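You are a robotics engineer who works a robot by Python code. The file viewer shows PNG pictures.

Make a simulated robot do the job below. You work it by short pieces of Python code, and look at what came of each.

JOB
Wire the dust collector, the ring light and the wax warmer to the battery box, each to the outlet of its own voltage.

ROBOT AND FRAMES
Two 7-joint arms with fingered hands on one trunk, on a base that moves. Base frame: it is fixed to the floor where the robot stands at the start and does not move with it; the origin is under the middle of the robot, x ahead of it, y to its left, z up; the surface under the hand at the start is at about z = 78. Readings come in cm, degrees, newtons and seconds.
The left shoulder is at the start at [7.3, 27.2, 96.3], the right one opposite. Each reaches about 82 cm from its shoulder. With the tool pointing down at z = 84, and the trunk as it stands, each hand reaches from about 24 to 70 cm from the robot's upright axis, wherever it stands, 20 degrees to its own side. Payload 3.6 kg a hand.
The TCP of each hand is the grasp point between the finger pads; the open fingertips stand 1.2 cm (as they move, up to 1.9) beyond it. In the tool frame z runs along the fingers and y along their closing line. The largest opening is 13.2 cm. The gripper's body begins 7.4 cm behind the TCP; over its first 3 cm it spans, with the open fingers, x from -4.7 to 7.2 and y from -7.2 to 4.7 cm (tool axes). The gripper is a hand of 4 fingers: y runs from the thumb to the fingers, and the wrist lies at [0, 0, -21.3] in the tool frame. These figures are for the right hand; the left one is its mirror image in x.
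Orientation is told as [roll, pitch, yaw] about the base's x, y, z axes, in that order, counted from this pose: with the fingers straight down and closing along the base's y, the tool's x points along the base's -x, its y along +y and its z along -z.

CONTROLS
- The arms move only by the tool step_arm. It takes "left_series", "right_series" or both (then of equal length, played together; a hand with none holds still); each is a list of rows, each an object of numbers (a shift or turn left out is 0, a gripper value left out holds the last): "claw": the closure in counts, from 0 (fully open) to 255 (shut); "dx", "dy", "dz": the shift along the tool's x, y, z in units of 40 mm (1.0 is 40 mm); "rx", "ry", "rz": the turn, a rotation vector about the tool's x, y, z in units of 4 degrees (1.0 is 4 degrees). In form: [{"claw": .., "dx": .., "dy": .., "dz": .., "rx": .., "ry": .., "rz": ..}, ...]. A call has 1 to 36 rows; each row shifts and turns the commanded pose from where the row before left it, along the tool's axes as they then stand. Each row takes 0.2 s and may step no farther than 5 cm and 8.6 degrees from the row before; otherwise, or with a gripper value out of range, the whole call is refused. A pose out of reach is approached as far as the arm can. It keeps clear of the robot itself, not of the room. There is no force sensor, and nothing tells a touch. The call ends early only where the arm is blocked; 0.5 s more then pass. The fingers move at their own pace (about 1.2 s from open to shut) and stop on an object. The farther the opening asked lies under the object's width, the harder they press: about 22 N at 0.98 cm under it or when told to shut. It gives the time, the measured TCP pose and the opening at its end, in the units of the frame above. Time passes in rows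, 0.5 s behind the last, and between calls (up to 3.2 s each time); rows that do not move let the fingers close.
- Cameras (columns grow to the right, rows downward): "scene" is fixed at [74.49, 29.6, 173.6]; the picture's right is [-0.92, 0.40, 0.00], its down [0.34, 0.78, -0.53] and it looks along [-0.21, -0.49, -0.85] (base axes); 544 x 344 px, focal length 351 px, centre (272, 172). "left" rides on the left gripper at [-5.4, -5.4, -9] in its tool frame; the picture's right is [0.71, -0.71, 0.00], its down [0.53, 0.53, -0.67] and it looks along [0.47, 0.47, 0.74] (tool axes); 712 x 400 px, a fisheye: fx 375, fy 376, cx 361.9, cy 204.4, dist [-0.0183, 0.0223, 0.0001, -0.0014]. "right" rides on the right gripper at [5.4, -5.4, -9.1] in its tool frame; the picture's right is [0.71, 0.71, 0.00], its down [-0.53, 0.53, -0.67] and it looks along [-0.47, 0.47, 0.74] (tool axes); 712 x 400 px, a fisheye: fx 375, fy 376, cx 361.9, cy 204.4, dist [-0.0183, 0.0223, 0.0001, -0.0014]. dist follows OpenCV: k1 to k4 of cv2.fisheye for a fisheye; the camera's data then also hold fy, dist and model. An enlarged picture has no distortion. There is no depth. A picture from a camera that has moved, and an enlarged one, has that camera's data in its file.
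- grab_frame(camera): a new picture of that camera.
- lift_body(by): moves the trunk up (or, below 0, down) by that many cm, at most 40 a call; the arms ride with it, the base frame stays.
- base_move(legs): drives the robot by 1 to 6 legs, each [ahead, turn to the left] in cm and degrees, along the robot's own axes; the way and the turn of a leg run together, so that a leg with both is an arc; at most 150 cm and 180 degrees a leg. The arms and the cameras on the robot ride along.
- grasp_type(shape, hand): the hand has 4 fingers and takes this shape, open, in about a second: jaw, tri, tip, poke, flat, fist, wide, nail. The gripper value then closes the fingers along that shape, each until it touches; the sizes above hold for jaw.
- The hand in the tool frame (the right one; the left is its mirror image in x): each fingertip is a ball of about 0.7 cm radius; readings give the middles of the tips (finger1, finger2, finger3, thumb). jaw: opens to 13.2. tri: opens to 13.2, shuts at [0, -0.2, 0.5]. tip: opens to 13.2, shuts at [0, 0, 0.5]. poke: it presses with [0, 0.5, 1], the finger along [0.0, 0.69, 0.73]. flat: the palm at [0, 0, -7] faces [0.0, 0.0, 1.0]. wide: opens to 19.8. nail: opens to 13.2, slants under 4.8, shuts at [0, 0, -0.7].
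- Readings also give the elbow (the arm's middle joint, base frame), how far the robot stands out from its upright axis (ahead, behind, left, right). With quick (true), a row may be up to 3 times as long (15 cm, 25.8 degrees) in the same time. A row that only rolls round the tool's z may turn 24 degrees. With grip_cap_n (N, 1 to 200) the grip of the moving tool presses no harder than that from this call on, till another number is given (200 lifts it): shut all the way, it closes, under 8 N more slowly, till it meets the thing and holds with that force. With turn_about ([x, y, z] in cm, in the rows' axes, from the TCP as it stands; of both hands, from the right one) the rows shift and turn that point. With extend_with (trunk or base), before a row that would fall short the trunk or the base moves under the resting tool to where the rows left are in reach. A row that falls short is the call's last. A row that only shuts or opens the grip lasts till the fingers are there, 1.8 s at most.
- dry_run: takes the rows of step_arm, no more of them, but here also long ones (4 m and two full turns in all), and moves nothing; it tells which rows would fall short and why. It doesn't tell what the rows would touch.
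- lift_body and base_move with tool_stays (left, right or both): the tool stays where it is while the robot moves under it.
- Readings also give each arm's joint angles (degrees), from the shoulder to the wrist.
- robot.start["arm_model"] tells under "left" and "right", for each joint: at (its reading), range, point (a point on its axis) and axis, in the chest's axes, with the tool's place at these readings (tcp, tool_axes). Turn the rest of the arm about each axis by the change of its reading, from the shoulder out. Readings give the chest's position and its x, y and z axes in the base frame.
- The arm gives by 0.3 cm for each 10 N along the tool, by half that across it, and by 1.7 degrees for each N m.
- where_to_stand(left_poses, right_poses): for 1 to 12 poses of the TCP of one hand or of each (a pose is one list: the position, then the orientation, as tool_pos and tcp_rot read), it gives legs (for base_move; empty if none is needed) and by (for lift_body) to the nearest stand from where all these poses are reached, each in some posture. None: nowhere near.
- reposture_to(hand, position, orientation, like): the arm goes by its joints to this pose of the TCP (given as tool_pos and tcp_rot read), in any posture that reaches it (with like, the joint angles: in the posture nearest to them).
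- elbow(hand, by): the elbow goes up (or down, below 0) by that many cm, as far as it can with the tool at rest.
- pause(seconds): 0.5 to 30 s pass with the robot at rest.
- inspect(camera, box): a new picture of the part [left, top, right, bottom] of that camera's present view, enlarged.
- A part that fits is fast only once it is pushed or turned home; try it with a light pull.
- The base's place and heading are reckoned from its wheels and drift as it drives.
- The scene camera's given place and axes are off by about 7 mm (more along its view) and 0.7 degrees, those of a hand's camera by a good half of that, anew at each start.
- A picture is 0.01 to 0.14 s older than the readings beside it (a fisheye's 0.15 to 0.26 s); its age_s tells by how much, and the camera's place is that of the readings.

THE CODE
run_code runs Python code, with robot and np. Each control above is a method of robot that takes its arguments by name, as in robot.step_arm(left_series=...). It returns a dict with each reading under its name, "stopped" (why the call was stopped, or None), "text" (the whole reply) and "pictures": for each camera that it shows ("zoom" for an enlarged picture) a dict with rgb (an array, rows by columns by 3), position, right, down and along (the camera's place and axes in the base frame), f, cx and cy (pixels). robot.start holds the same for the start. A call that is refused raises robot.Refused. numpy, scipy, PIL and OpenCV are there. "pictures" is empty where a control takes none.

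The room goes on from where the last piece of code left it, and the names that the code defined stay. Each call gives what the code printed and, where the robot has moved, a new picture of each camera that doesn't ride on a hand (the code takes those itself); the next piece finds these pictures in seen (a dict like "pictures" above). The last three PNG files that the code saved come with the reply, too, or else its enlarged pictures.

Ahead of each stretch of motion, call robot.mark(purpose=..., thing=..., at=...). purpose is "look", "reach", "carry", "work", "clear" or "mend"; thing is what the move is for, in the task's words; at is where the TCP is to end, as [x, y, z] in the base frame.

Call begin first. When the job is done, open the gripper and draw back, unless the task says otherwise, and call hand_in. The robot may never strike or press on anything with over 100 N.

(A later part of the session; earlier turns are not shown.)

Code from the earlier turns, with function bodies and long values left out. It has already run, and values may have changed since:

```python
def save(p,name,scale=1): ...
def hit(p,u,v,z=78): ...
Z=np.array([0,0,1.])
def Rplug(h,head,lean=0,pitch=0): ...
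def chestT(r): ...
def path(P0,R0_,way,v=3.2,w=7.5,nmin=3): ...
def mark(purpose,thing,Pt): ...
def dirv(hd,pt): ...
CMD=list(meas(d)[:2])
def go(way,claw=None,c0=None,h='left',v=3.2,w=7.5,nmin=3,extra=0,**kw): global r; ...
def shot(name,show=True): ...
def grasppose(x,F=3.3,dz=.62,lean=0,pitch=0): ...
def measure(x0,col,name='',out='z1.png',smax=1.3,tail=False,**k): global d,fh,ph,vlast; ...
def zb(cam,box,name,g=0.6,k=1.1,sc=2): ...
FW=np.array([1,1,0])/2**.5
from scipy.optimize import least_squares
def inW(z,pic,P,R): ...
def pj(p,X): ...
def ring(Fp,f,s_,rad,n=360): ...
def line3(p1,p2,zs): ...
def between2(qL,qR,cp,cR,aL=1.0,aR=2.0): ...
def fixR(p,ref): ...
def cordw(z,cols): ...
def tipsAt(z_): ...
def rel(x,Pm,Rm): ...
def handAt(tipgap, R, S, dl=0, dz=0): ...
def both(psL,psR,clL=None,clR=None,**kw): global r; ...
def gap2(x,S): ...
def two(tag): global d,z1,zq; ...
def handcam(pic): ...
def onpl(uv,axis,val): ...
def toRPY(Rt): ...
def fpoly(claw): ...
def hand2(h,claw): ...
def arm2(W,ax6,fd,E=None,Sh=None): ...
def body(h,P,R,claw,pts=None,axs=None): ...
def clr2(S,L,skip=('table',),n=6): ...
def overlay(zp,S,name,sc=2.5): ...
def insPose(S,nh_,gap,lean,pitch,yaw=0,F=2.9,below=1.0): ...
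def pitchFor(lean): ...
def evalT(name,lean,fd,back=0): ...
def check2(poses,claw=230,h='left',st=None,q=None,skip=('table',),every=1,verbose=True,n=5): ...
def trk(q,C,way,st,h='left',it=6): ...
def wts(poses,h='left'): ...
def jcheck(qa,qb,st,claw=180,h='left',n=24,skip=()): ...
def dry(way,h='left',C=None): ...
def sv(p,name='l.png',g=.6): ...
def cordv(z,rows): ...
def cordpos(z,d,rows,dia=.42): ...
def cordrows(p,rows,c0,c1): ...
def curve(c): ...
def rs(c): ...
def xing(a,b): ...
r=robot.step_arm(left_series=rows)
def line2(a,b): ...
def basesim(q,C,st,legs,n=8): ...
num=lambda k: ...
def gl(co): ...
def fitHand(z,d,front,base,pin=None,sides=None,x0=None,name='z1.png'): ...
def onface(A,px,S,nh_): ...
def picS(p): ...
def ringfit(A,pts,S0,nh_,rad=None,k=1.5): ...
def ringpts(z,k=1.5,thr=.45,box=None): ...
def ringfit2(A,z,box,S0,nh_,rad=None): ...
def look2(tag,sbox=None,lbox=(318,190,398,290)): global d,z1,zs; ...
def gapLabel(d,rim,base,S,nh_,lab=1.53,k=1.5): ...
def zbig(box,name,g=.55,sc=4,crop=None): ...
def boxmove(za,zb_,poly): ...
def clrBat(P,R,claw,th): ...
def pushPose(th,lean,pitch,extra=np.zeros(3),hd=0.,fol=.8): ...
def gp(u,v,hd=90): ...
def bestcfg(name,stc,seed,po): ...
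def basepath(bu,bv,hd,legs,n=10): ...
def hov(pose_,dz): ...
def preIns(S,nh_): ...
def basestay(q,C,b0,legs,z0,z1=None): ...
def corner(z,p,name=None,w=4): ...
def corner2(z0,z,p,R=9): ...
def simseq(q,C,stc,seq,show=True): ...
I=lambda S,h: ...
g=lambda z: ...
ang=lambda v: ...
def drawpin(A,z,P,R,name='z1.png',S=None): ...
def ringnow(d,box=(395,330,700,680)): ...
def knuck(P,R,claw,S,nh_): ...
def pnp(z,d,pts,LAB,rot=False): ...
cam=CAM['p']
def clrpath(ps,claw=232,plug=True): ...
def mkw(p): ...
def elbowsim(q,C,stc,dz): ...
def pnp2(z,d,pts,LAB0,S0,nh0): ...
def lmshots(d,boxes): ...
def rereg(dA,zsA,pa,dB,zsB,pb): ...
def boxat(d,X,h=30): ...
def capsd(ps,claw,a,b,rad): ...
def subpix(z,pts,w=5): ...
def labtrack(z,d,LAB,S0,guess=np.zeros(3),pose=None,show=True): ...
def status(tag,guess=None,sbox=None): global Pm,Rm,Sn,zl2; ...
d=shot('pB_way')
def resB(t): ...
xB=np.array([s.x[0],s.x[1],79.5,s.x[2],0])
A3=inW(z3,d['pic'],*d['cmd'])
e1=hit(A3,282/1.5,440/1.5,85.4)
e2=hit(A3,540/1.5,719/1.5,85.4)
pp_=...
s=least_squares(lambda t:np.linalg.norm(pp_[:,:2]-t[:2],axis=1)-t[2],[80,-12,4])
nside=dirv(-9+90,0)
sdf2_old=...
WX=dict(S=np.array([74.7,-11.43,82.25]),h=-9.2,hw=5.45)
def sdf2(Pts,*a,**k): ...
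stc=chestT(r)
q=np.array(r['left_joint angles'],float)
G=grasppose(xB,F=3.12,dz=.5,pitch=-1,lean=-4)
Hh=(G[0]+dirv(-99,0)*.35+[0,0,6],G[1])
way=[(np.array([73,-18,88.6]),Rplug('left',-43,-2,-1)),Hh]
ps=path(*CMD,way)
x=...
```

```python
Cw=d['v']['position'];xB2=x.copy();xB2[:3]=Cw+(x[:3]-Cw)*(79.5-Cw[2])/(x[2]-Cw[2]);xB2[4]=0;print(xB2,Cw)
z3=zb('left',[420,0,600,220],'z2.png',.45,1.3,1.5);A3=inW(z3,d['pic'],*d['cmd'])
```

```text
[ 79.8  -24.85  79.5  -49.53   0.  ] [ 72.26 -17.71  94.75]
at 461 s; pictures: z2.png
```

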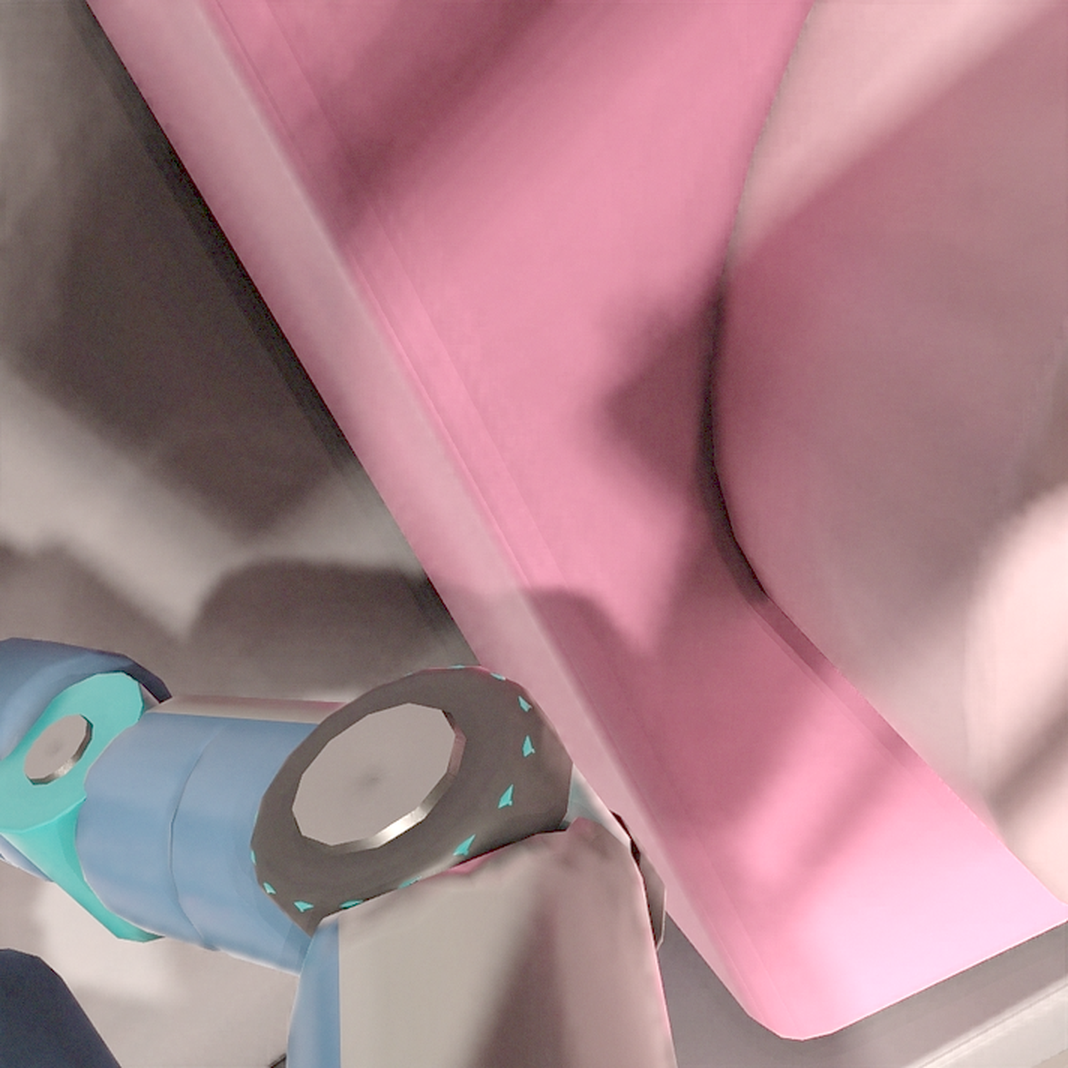

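```python
G=grasppose(xB2,F=3.12,dz=.5,pitch=-1,lean=-4);print(G[0])
nside=dirv(-9.3+90,0)
for p,z_ in [((88,0),79.4),((482,666),79.4),((200,0),85.1),((560,655),85.1),((700,900),85.1),((800,1040),85.4)]:
    X=hit(A3,p[0]/1.5,p[1]/1.5,z_);print(X.round(2),round((X-G[0])@nside,2))
print('model side',(WX['S']-G[0])@nside-WX['hw'])
print([clrpath([G],c_,False) for c_ in (200,205,232)])
```

```text
[ 77.74 -22.49  79.98]
[ 76.2  -16.93  79.4 ] 5.24
[ 85.4  -18.37  79.4 ] 5.31
[ 75.24 -16.79  85.1 ] 5.22
[ 80.95 -17.66  85.1 ] 5.29
[ 84.51 -18.16  85.1 ] 5.37
[ 86.89 -18.37  85.4 ] 5.54
model side 4.9733402887100615
[(-0.01, 'wax', 'knuck', 0), (0.07, 'wax', 'knuck', 0), (0.51, 'wax', 'knuck', 0)]
at 461 s; pictures: none, as the robot has not moved
```

```python
WXpick=WX['S']+nside*.27;WX['S']=WXpick.copy()
P1=G[0]+dirv(-49.5,0)*.15+[0,0,.7]
ps=path(*CMD,[(P1,G[1])],1.8);print(clrpath(ps,200,False))
go([(P1,G[1])],v=1.8)
print('reach' in r['text'],r['left_fingertips'])
x=measure(xB2,'pink','pB_h07',smax=2.1,tail=True);print(x)
save(d['pic'],'l.png',2)
```

```text
(0.36, 'wax', 'knuck', 4)
t 462.1 stopped None P [ 77.79 -22.57  80.48] head -49.5 nose-up 1.1 up [-0.07 -0.03  1.  ] w 2.84 q [33.3, 52.7, -55.0, 33.3, 82.9, -56.8, -23.7] elbow [ 64.6  -2.2 117.8]
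  cmd [ 77.84 -22.6   80.68] read-cmd [[-0.06, 0.04, -0.2], [-0.17, -0.22, 0.1]] rot [-0.02 -0.16  0.06]
False [[-2.12, 0.02, 0.5], [0.04, 2.02, 0.43], [2.14, -0.04, 0.52], [-0.05, -2.03, 0.51]]
  cam-cmd [ 0.03 -0.08 -0.11]
fit [ 79.63 -24.82  79.61 -49.53  -0.16] n 48 med 0.11 inl 0.94
in hand: F 2.83 left -0.15 below TCP 1.10  yaw -0.0 nose-up -1.2
[ 79.63 -24.82  79.61 -49.53  -0.16]
at 462 s; pictures: scene, z1.png, l.png
```

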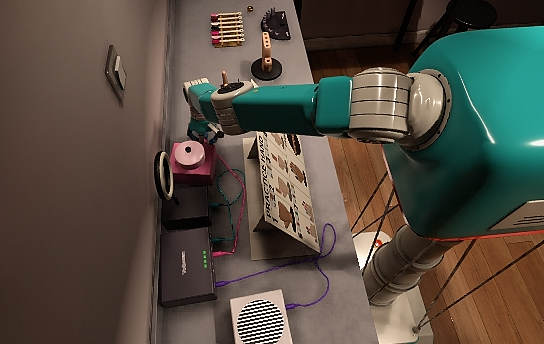

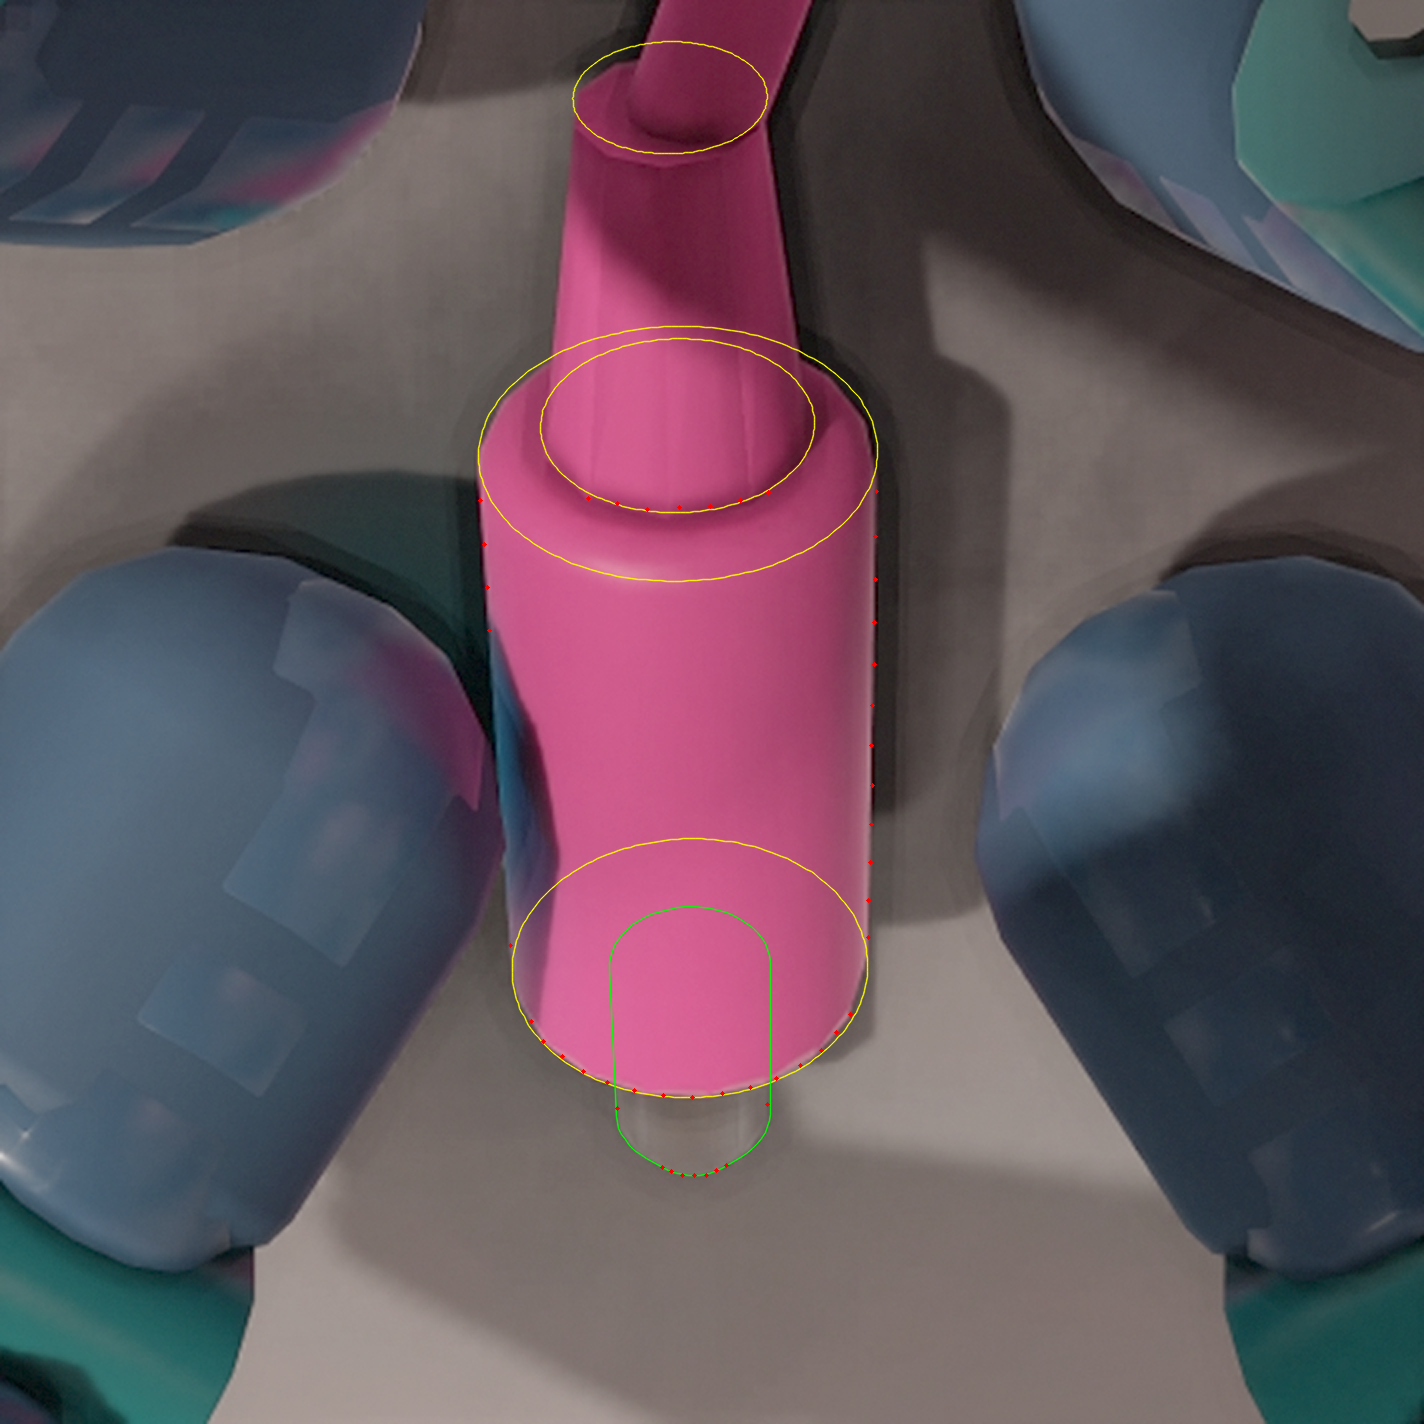

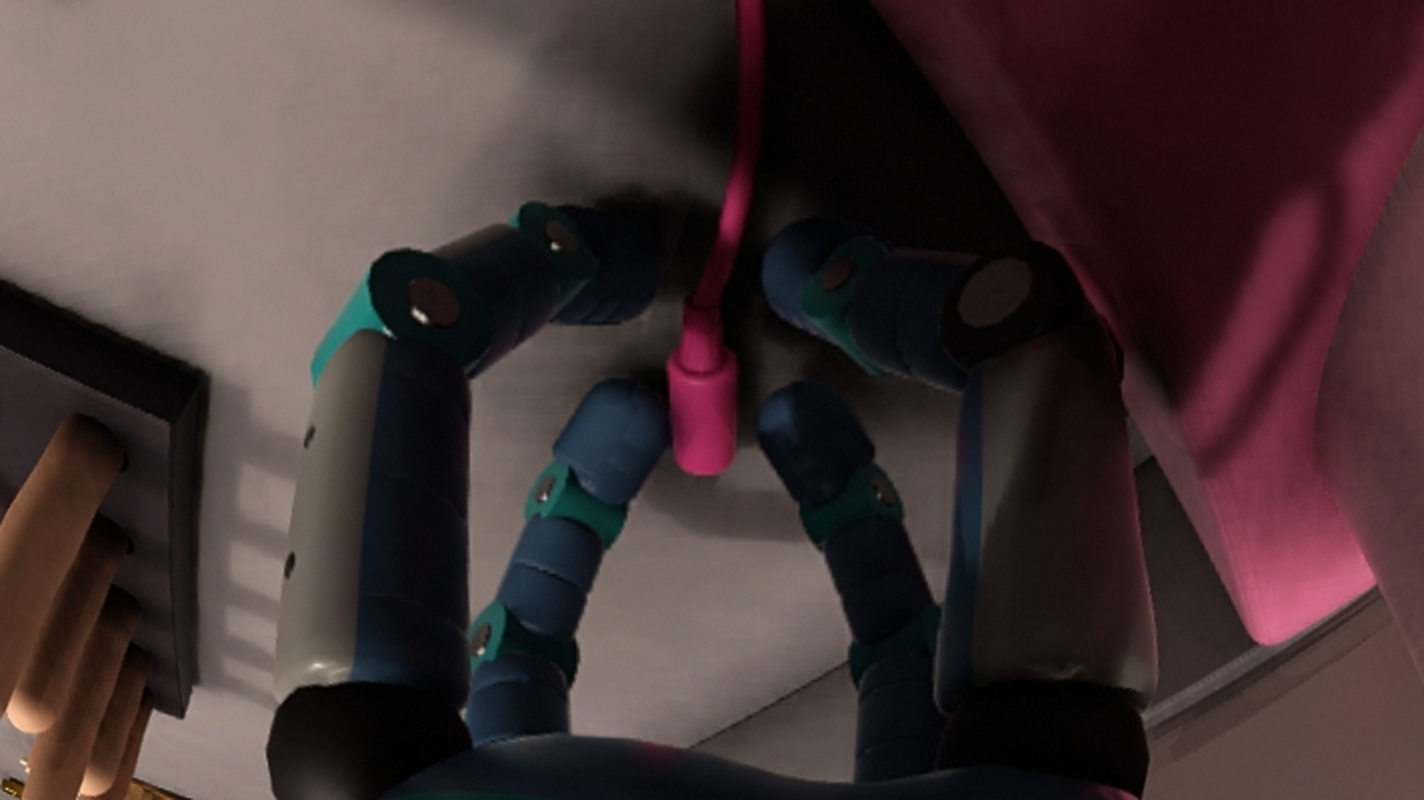

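```python
G=grasppose(np.array([x[0],x[1],79.5,x[3],0]),F=3.15,dz=.5,pitch=-1,lean=-4);print(G[0],G[0]-CMD[0],clrpath([G],203,False))
go([G],v=1,nmin=2,claw=203,c0=200)
go([G],claw=232,c0=232,nmin=3,grip_cap_n=7)
print(r['left_fingertips'])
d=shot('pB_closed',False);zh=zb('left',[318,140,398,260],'z1.png',.6,1.1,1.5)
```

```text
[ 77.56 -22.44  79.98] [-0.29  0.17 -0.7 ] (0.29, 'wax', 'knuck', 0)
t 463.2 stopped None P [ 77.46 -22.65  80.19] head -49.4 nose-up 1.1 up [-0.07 -0.03  1.  ] w 2.58 q [33.3, 51.9, -54.9, 32.3, 82.8, -56.5, -24.1] elbow [ 64.5  -2.3 117.7]
  cmd [ 77.56 -22.44  79.98] read-cmd [[-0.1, -0.21, 0.21], [-0.06, -0.13, 0.32]] rot [-0.05 -0.1   0.1 ]
t 464.2 stopped None P [ 77.46 -22.61  79.97] head -49.5 nose-up 1.3 up [-0.07 -0.03  1.  ] w 1.58 q [33.2, 51.8, -54.9, 32.3, 82.7, -56.2, -24.0] elbow [ 64.5  -2.3 117.7]
  cmd [ 77.56 -22.44  79.98] read-cmd [[-0.1, -0.17, -0.01], [-0.13, -0.19, 0.03]] rot [-0.21 -0.18  0.04]
[[-1.1, 0.01, 0.36], [0.07, 1.47, 0.4], [1.44, -0.01, 0.53], [-0.02, -0.94, 0.48]]
  cam-cmd [-0.07 -0.31  0.11]
at 464 s; pictures: scene, z1.png
```

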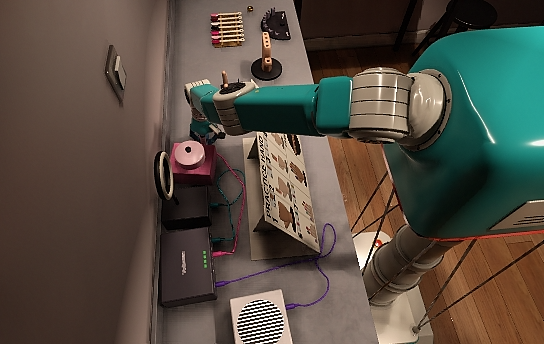

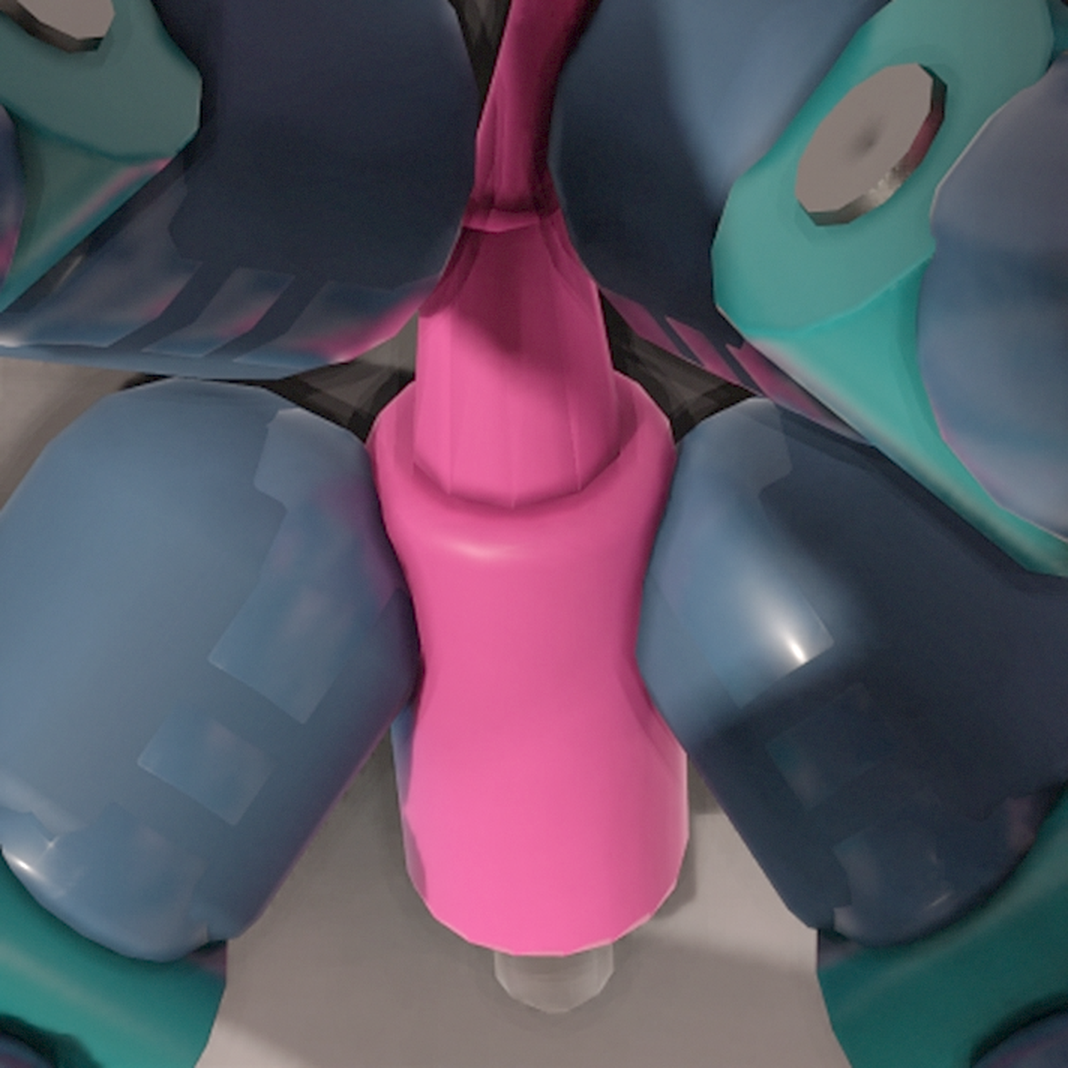

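```python
mark('carry','other plug of the wax warmer cord',np.array([70.2,-10.7,83.0]))
Pl=G[0]+[0,0,2.5]+dirv(-99,0)*.3
go([(Pl,G[1])],v=.8)
print(r['left_fingertips'])
d=shot('pB_lift');zh=zb('left',[318,140,398,260],'z1.png',.6,1.1,1.5)
```

```text
t 465.7 stopped None P [ 77.49 -23.05  82.24] head -49.5 nose-up 1.1 up [-0.07 -0.03  1.  ] w 1.57 q [32.3, 56.9, -54.9, 41.7, 81.5, -58.5, -18.5] elbow [ 66.2  -1.1 119.2]
  cmd [ 77.51 -22.74  82.48] read-cmd [[-0.02, -0.31, -0.24], [-0.11, -0.14, -0.15]] rot [ 0.01 -0.17  0.06]
[[-1.1, 0.01, 0.36], [0.07, 1.47, 0.4], [1.44, -0.01, 0.53], [-0.02, -0.94, 0.48]]
  cam-cmd [-0.04 -0.32 -0.13]
at 466 s; pictures: scene, l.png, z1.png
```

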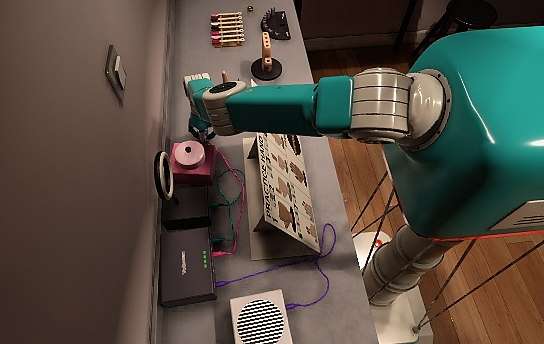

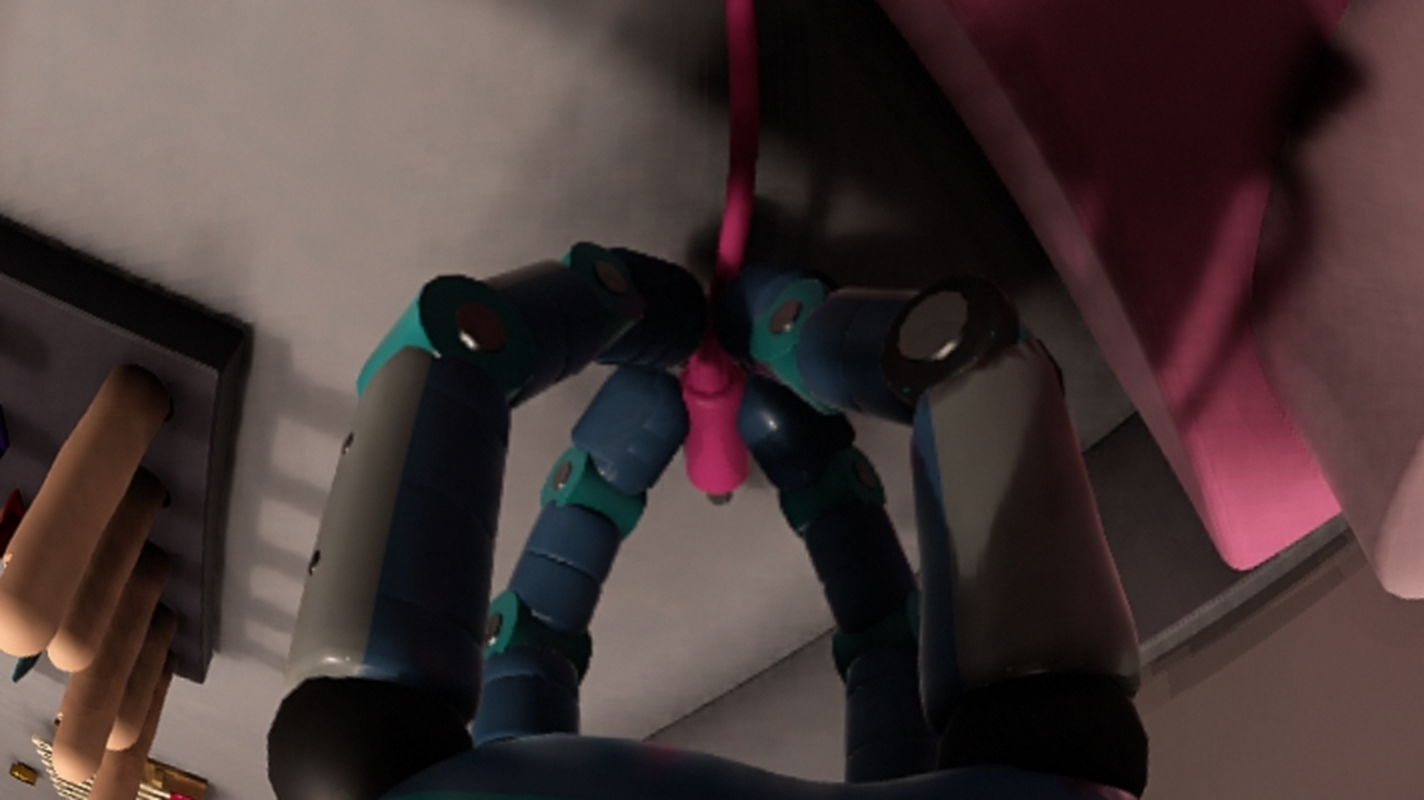

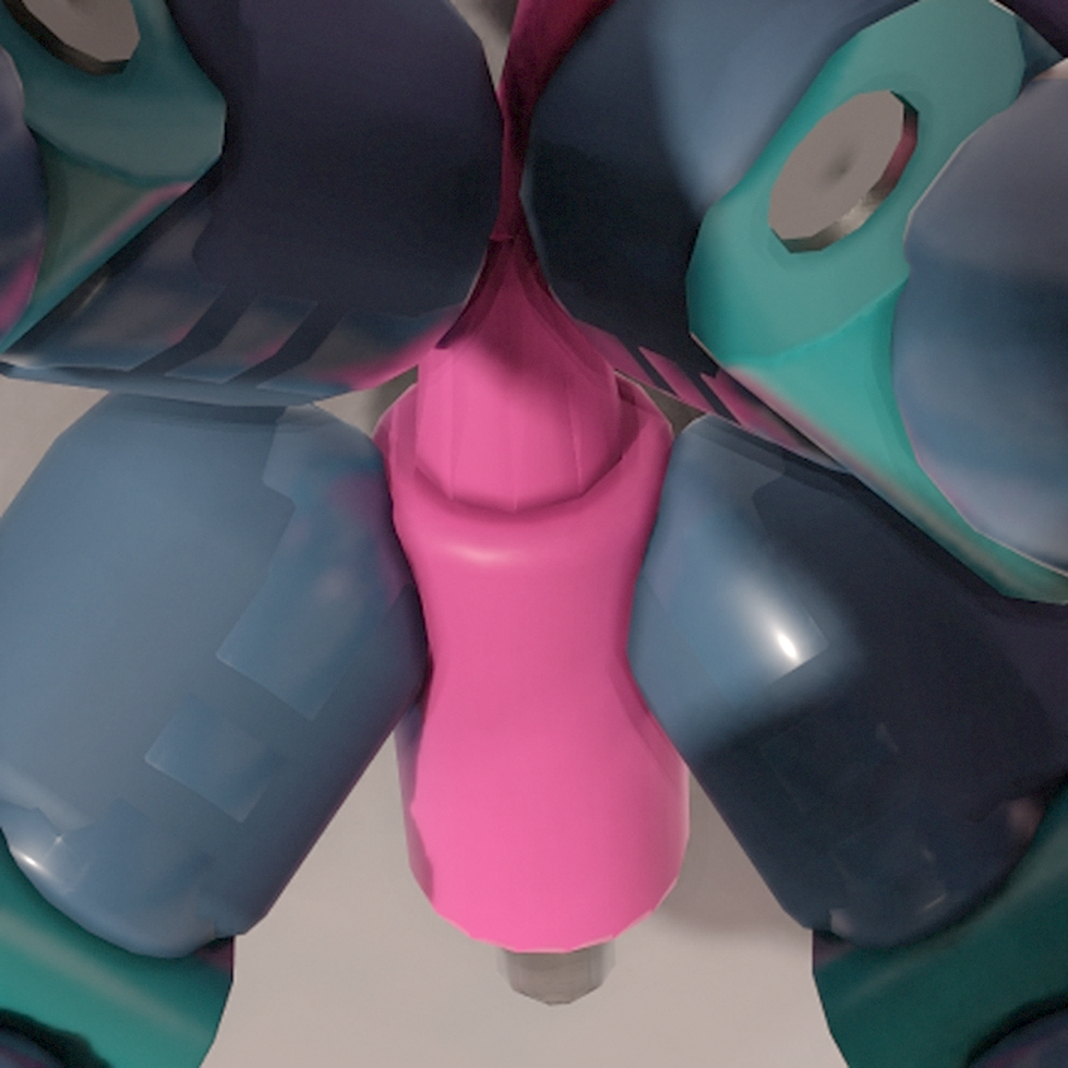

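```python
x,(p_,f_),A=fitHand(zh,d,[(413,873),(440,915),(480,941),(528,952),(577,951),(620,936),(657,910),(681,873)],[(417,466),(452,499),(515,512),(580,498),(619,460)],sides=[(397,745),(406,850),(690,770),(688,840)])
ph=cam+(p_-cam)*1.022;fh=f_
print('ph fwd/left/down',ph@FW,ph@np.cross([0,0,-1],FW),ph[2],'fh',fh)
WX['S']=np.array([74.72,-11.33,82.25]);nh=-9.2;S=WX['S'].copy()
yaw_=np.degrees(np.arctan2(fh@np.cross([0,0,-1],FW),fh@FW));pit_=np.degrees(np.arcsin(-fh[2]));print('in-hand yaw',yaw_,'nose-up',pit_)
```

```text
[ 79.57 -24.91  81.74 -46.92  -1.57] [ 1.  1.  0.  0.  2.  0.  0.  2.  0.  0.  0.  1.  2. -1.  2.  3. -1.]
in hand F 2.98 left 0.10 below 0.80 yaw 2.5 up -2.8
ph fwd/left/down 3.204600691654179 0.10343600203292189 1.0113556991953807 fh [0.74 0.67 0.05]
in-hand yaw 2.4955793747973947 nose-up -2.751476045588538
at 466 s; pictures: z1.png
```

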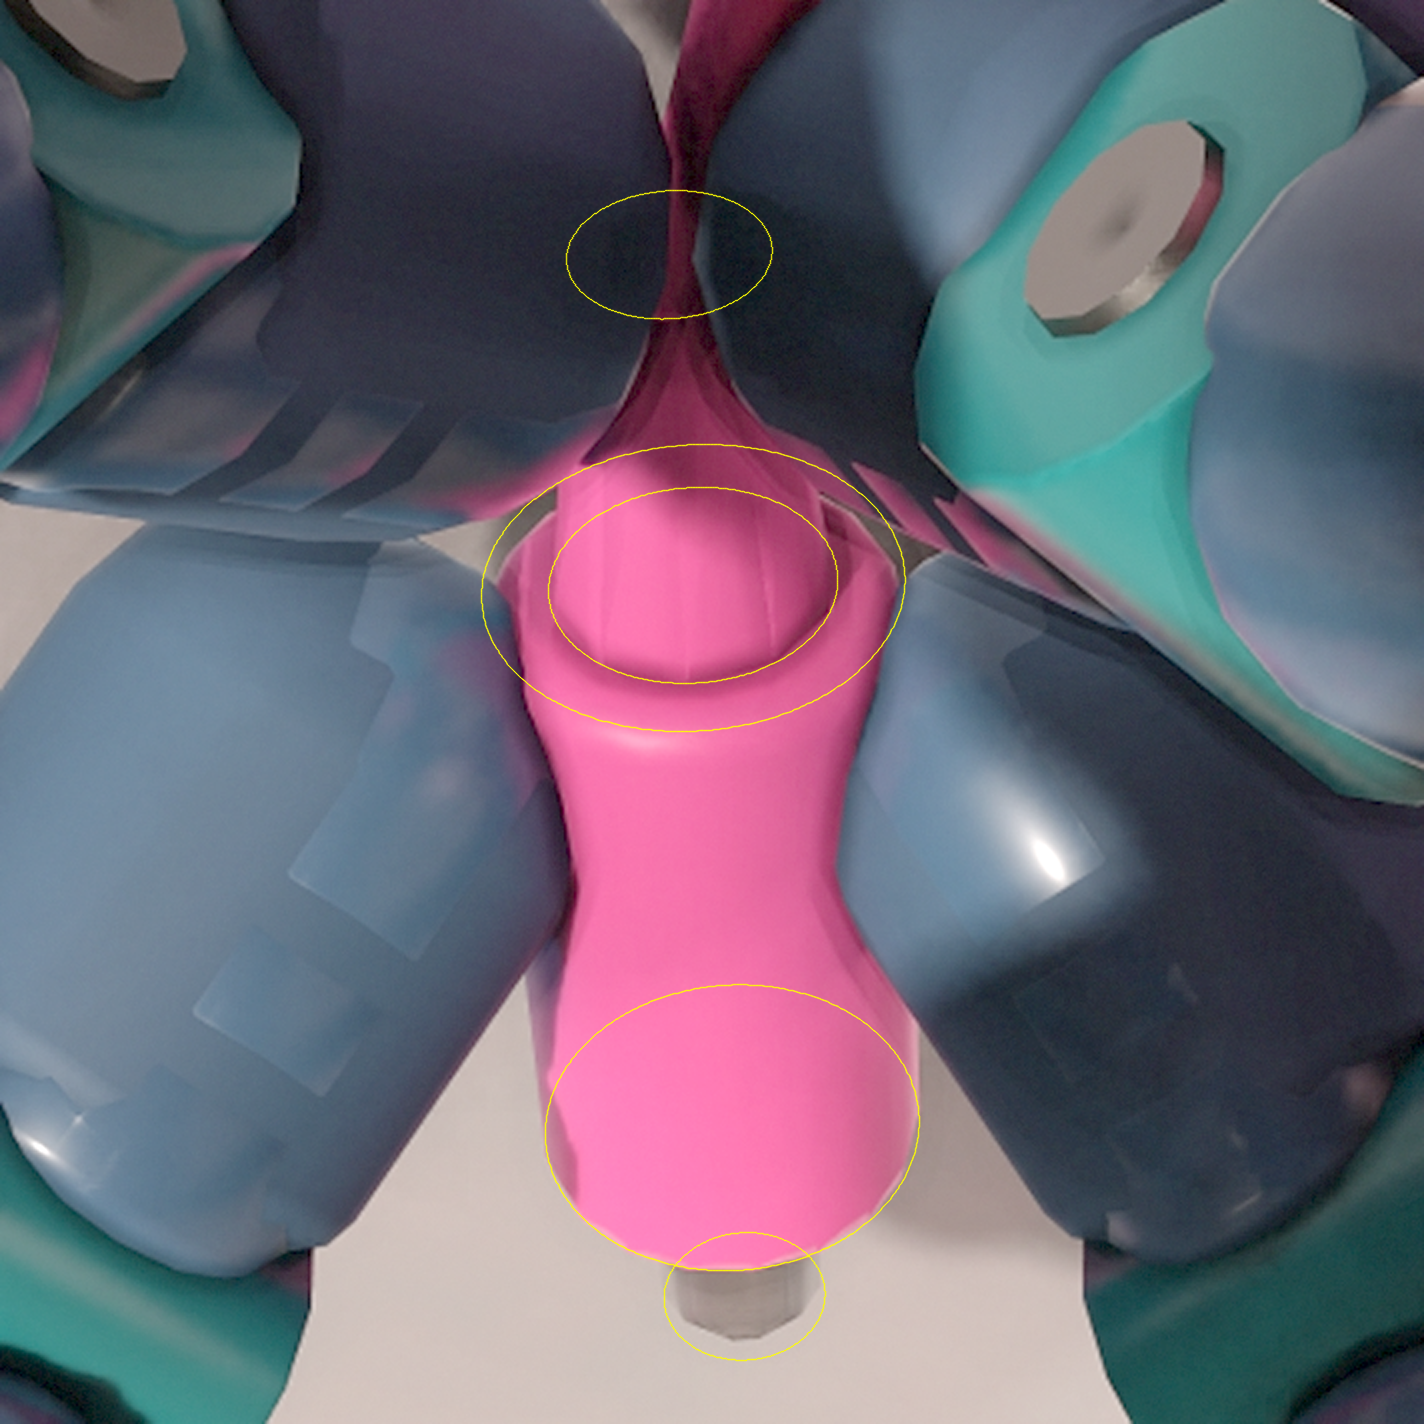

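```python
Ri=Rplug('left',nh-yaw_,0,-2.5);Pi=handAt(1.3,Ri,S,0,.15);print(Pi,clrpath([(Pi,Ri)]))
f_w=Ri@fh;print('plug heading',np.degrees(np.arctan2(f_w[1],f_w[0])),'pitch',np.degrees(np.arcsin(f_w[2])))
best=[]
rng=np.random.default_rng(1)
for it in range(220):
    a=np.array([rng.uniform(72.5,75.5),rng.uniform(-22.8,-21),rng.uniform(83.5,87)]);b=np.array([rng.uniform(69,71),rng.uniform(-18,-14),rng.uniform(84,88)])
    ha=rng.uniform(-50,-35);hb=rng.uniform(-40,-15);pb_=rng.uniform(-2,4)
    way=[(a,Rplug('left',ha,-3,-1)),(b,Rplug('left',hb,0,pb_)),(Pi,Ri)]
    ps=path(*CMD,way,1.5,5);c_=clrpath(ps[2:]);L_=sum(np.linalg.norm(q_[0]-p0_[0]) for p0_,q_ in zip(ps,ps[1:]))
    best.append((min(c_[0],1.6)-.03*L_,c_,round(L_,1),a.round(1),b.round(1),round(ha),round(hb),round(pb_,1),way))
best.sort(key=lambda t:-t[0])
for b_ in best[:6]: print(b_[1:8])
```

```text
[ 69.36 -10.42  83.27] (1.2, 'wax', 'plug', 0)
plug heading -9.202854366270248 pitch -0.25384362364320107
((1.12, 'wax', 'plug', 9), np.float64(19.7), array([ 72.6, -21.8,  85.1]), array([ 69.1, -15.4,  87.4]), -41, -33, 3.0)
((1.1, 'wax', 'plug', 9), np.float64(19.9), array([ 75.2, -22. ,  85.6]), array([ 69. , -15.3,  87.7]), -38, -18, 2.0)
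((1.03, 'wax', 'plug', 8), np.float64(19.1), array([ 74. , -21.9,  86.1]), array([ 69.3, -14.7,  86.7]), -38, -35, 2.8)
((1.0, 'wax', 'plug', 9), np.float64(19.3), array([ 74.9, -22. ,  84.5]), array([ 69.6, -14.2,  87.8]), -40, -33, 2.3)
((0.91, 'wax', 'plug', 8), np.float64(17.8), array([ 73.6, -21.6,  85.6]), array([ 69.2, -15.7,  84.2]), -43, -27, 3.7)
((0.96, 'wax', 'plug', 9), np.float64(19.5), array([ 75.4, -22. ,  86.4]), array([ 69.1, -16.5,  86.2]), -41, -34, 0.4)
at 466 s; pictures: none, as the robot has not moved
```

```python
Pi=handAt(1.45,Ri,S,0,.15)
way=[(np.array([73.6,-21.9,85.2]),Rplug('left',-43,-3,-1)),(np.array([69.0,-15.6,86.0]),Rplug('left',-31,0,2.5)),(Pi,Ri)]
ps=path(*CMD,way,1.8,5);qs,w,em,mg=check2(ps[1:]);c_=clrpath(ps[2:]);print(c_,clrpath(ps[:2]))
if c_[0]>=1.0 and em<.1:
    mark('carry','other plug of the wax warmer cord',Pi)
    go(way,v=1.8,w=5);print('reach' in r['text'])
    look2('pB_pre',lbox=(318,190,398,290));save(d['pic'],'l.png',2)
```

```text
rows 13 ikerr 0.01 margin 51 q [  9.  77. -53.  93.  67. -48.  55.] j4 min/max 53.0 93.0 elbow [ 72.  10. 125.] [(1.51, ('wax', 'fing'), 5), (1.56, ('wax', 'knuck'), 5), (2.41, ('strutR', 'cam'), 6), (2.55, ('poster', 'wrist'), 12), (2.94, ('poster', 'cam'), 8)]
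(1.14, 'wax', 'plug', 6) (1.09, 'wax', 'fing', 0)
t 469.0 stopped None P [ 69.12 -10.42  83.  ] head -11.7 nose-up 2.3 up [-0.04  0.01  1.  ] w 1.57 q [10.8, 77.9, -55.5, 93.0, 68.0, -47.3, 54.9] elbow [ 72.6   9.7 124.9]
  cmd [ 69.22 -10.4   83.27] read-cmd [[-0.1, -0.02, -0.27], [-0.09, 0.09, 0.05]] rot [ 0.03  0.2  -0.02]
False
  cam-cmd [ 0.01 -0.14 -0.14]
[[-1.1, 0.01, 0.36], [0.07, 1.47, 0.4], [1.44, -0.01, 0.53], [-0.02, -0.94, 0.48]]
at 469 s; pictures: scene, z1.png, l.png
```

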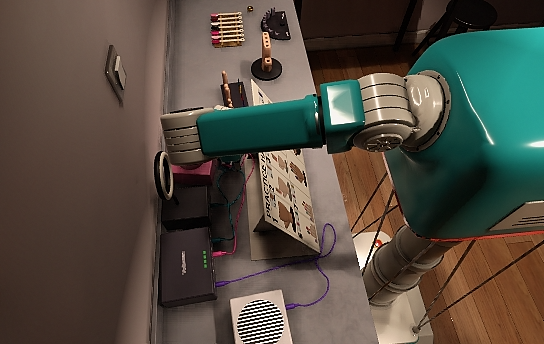

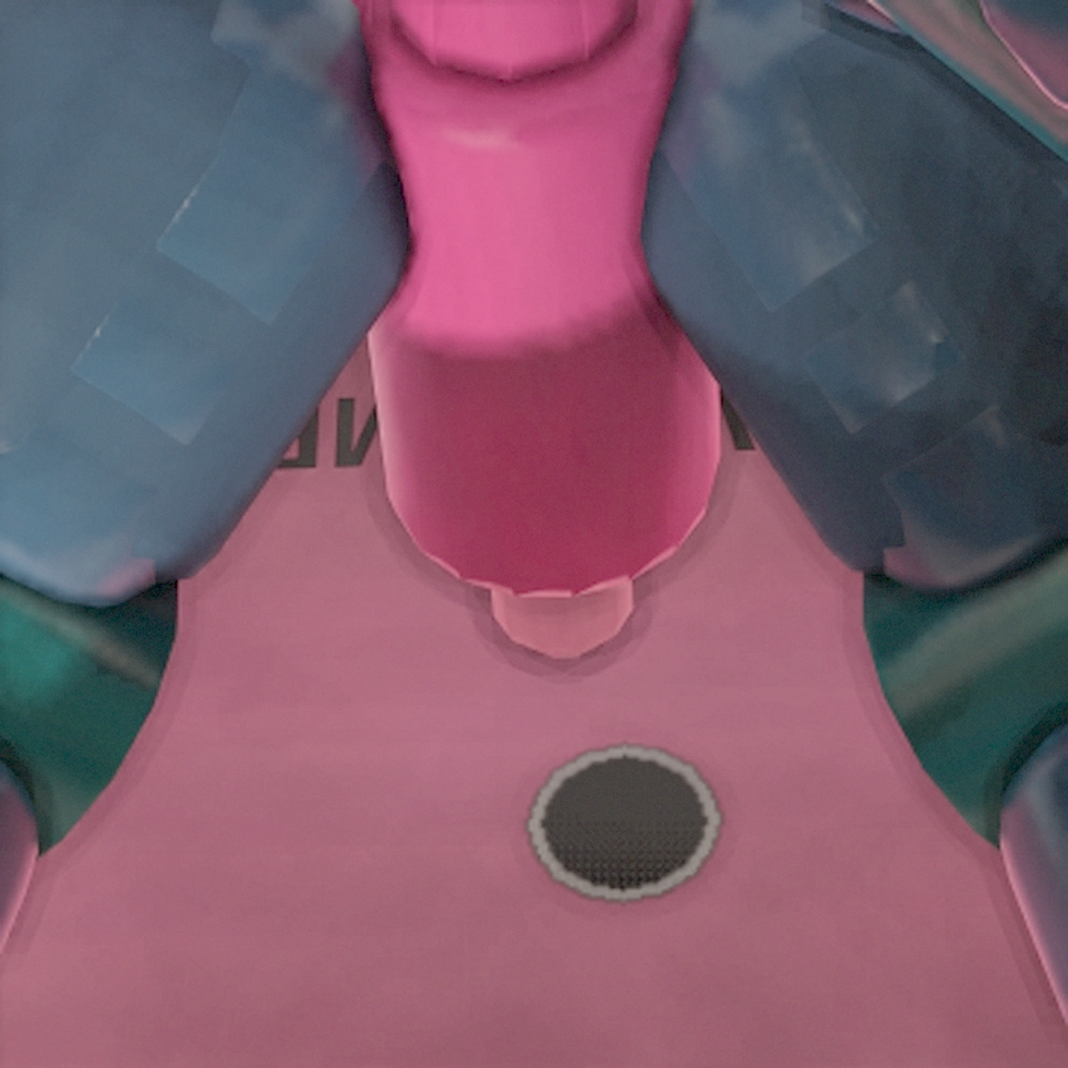

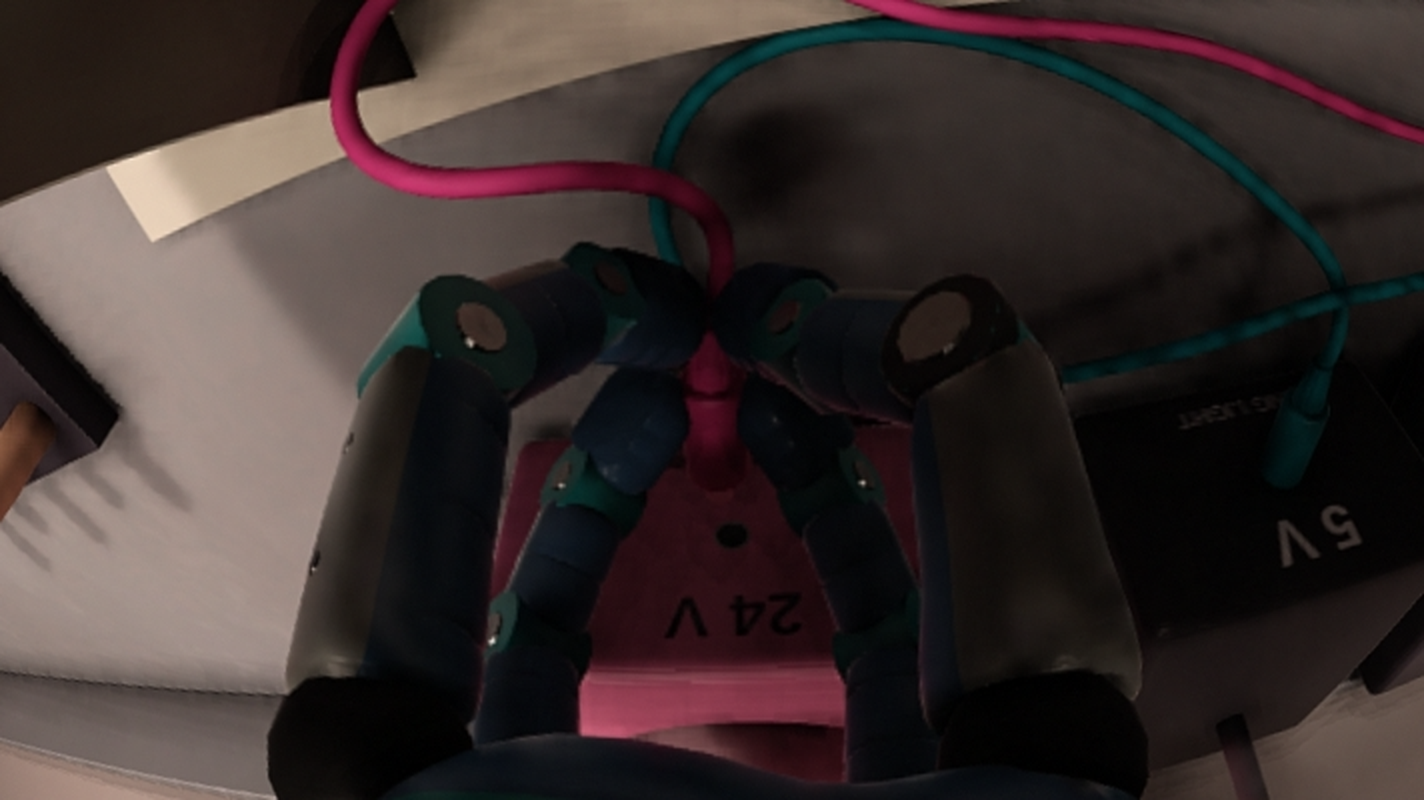

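```python
A=d['A']
x,(p_,f_),A=fitHand(d['z'],d,[(391,503),(420,549),(466,580),(520,595),(575,595),(633,578),(679,548),(707,505)],[(395,22),(434,64),(508,81),(589,62),(634,20)],sides=[(371,345),(383,460),(720,395),(717,465)])
ph=cam+(p_-cam)*1.022;fh=f_
try: print(ringfit2(A,d['z'],(515,730,735,915),S,nh,rad=.358))
except Exception as e: print(e)
rp=[(625,749),(716,822),(622,896),(534,823),(690,770),(690,874),(560,875),(560,771)]
def resS(t):
    Sx=S+np.array([t[0],t[1],t[2]]);C=pj(A,ring(Sx,dirv(nh,0),0,.358,720))*1.5
    return [np.min(np.linalg.norm(C-np.array(q_),axis=1)) for q_ in rp]
print('ray at z 82.25',hit(A,625/1.5,822/1.5,82.25))
zL=zb('left',[310,250,420,360],'z2.png',.5,1.3,1.5);AL=inW(zL,d['pic'],*d['cmd'])
print('strut foot',hit(d['v'],415/2,75/2,79.1),'plate corner',hit(d['v'],153/2,241/2,79.0))
```

```text
[ 72.25 -10.92  82.52  -9.06  -0.75] [ 0.  0.  0.  0.  1.  0.  1.  2.  2.  1.  0.  0.  1. -1.  1.  4. -1.]
in hand F 3.05 left 0.11 below 0.89 yaw 2.6 up -3.2
(array([ 74.77, -11.15,  82.28]), 0.358, 0.011, 806)
ray at z 82.25 [ 74.82 -11.15  82.25]
strut foot [ 64.5  -14.94  79.1 ] plate corner [ 65.73 -23.4   79.  ]
at 469 s; pictures: z1.png, z2.png
```

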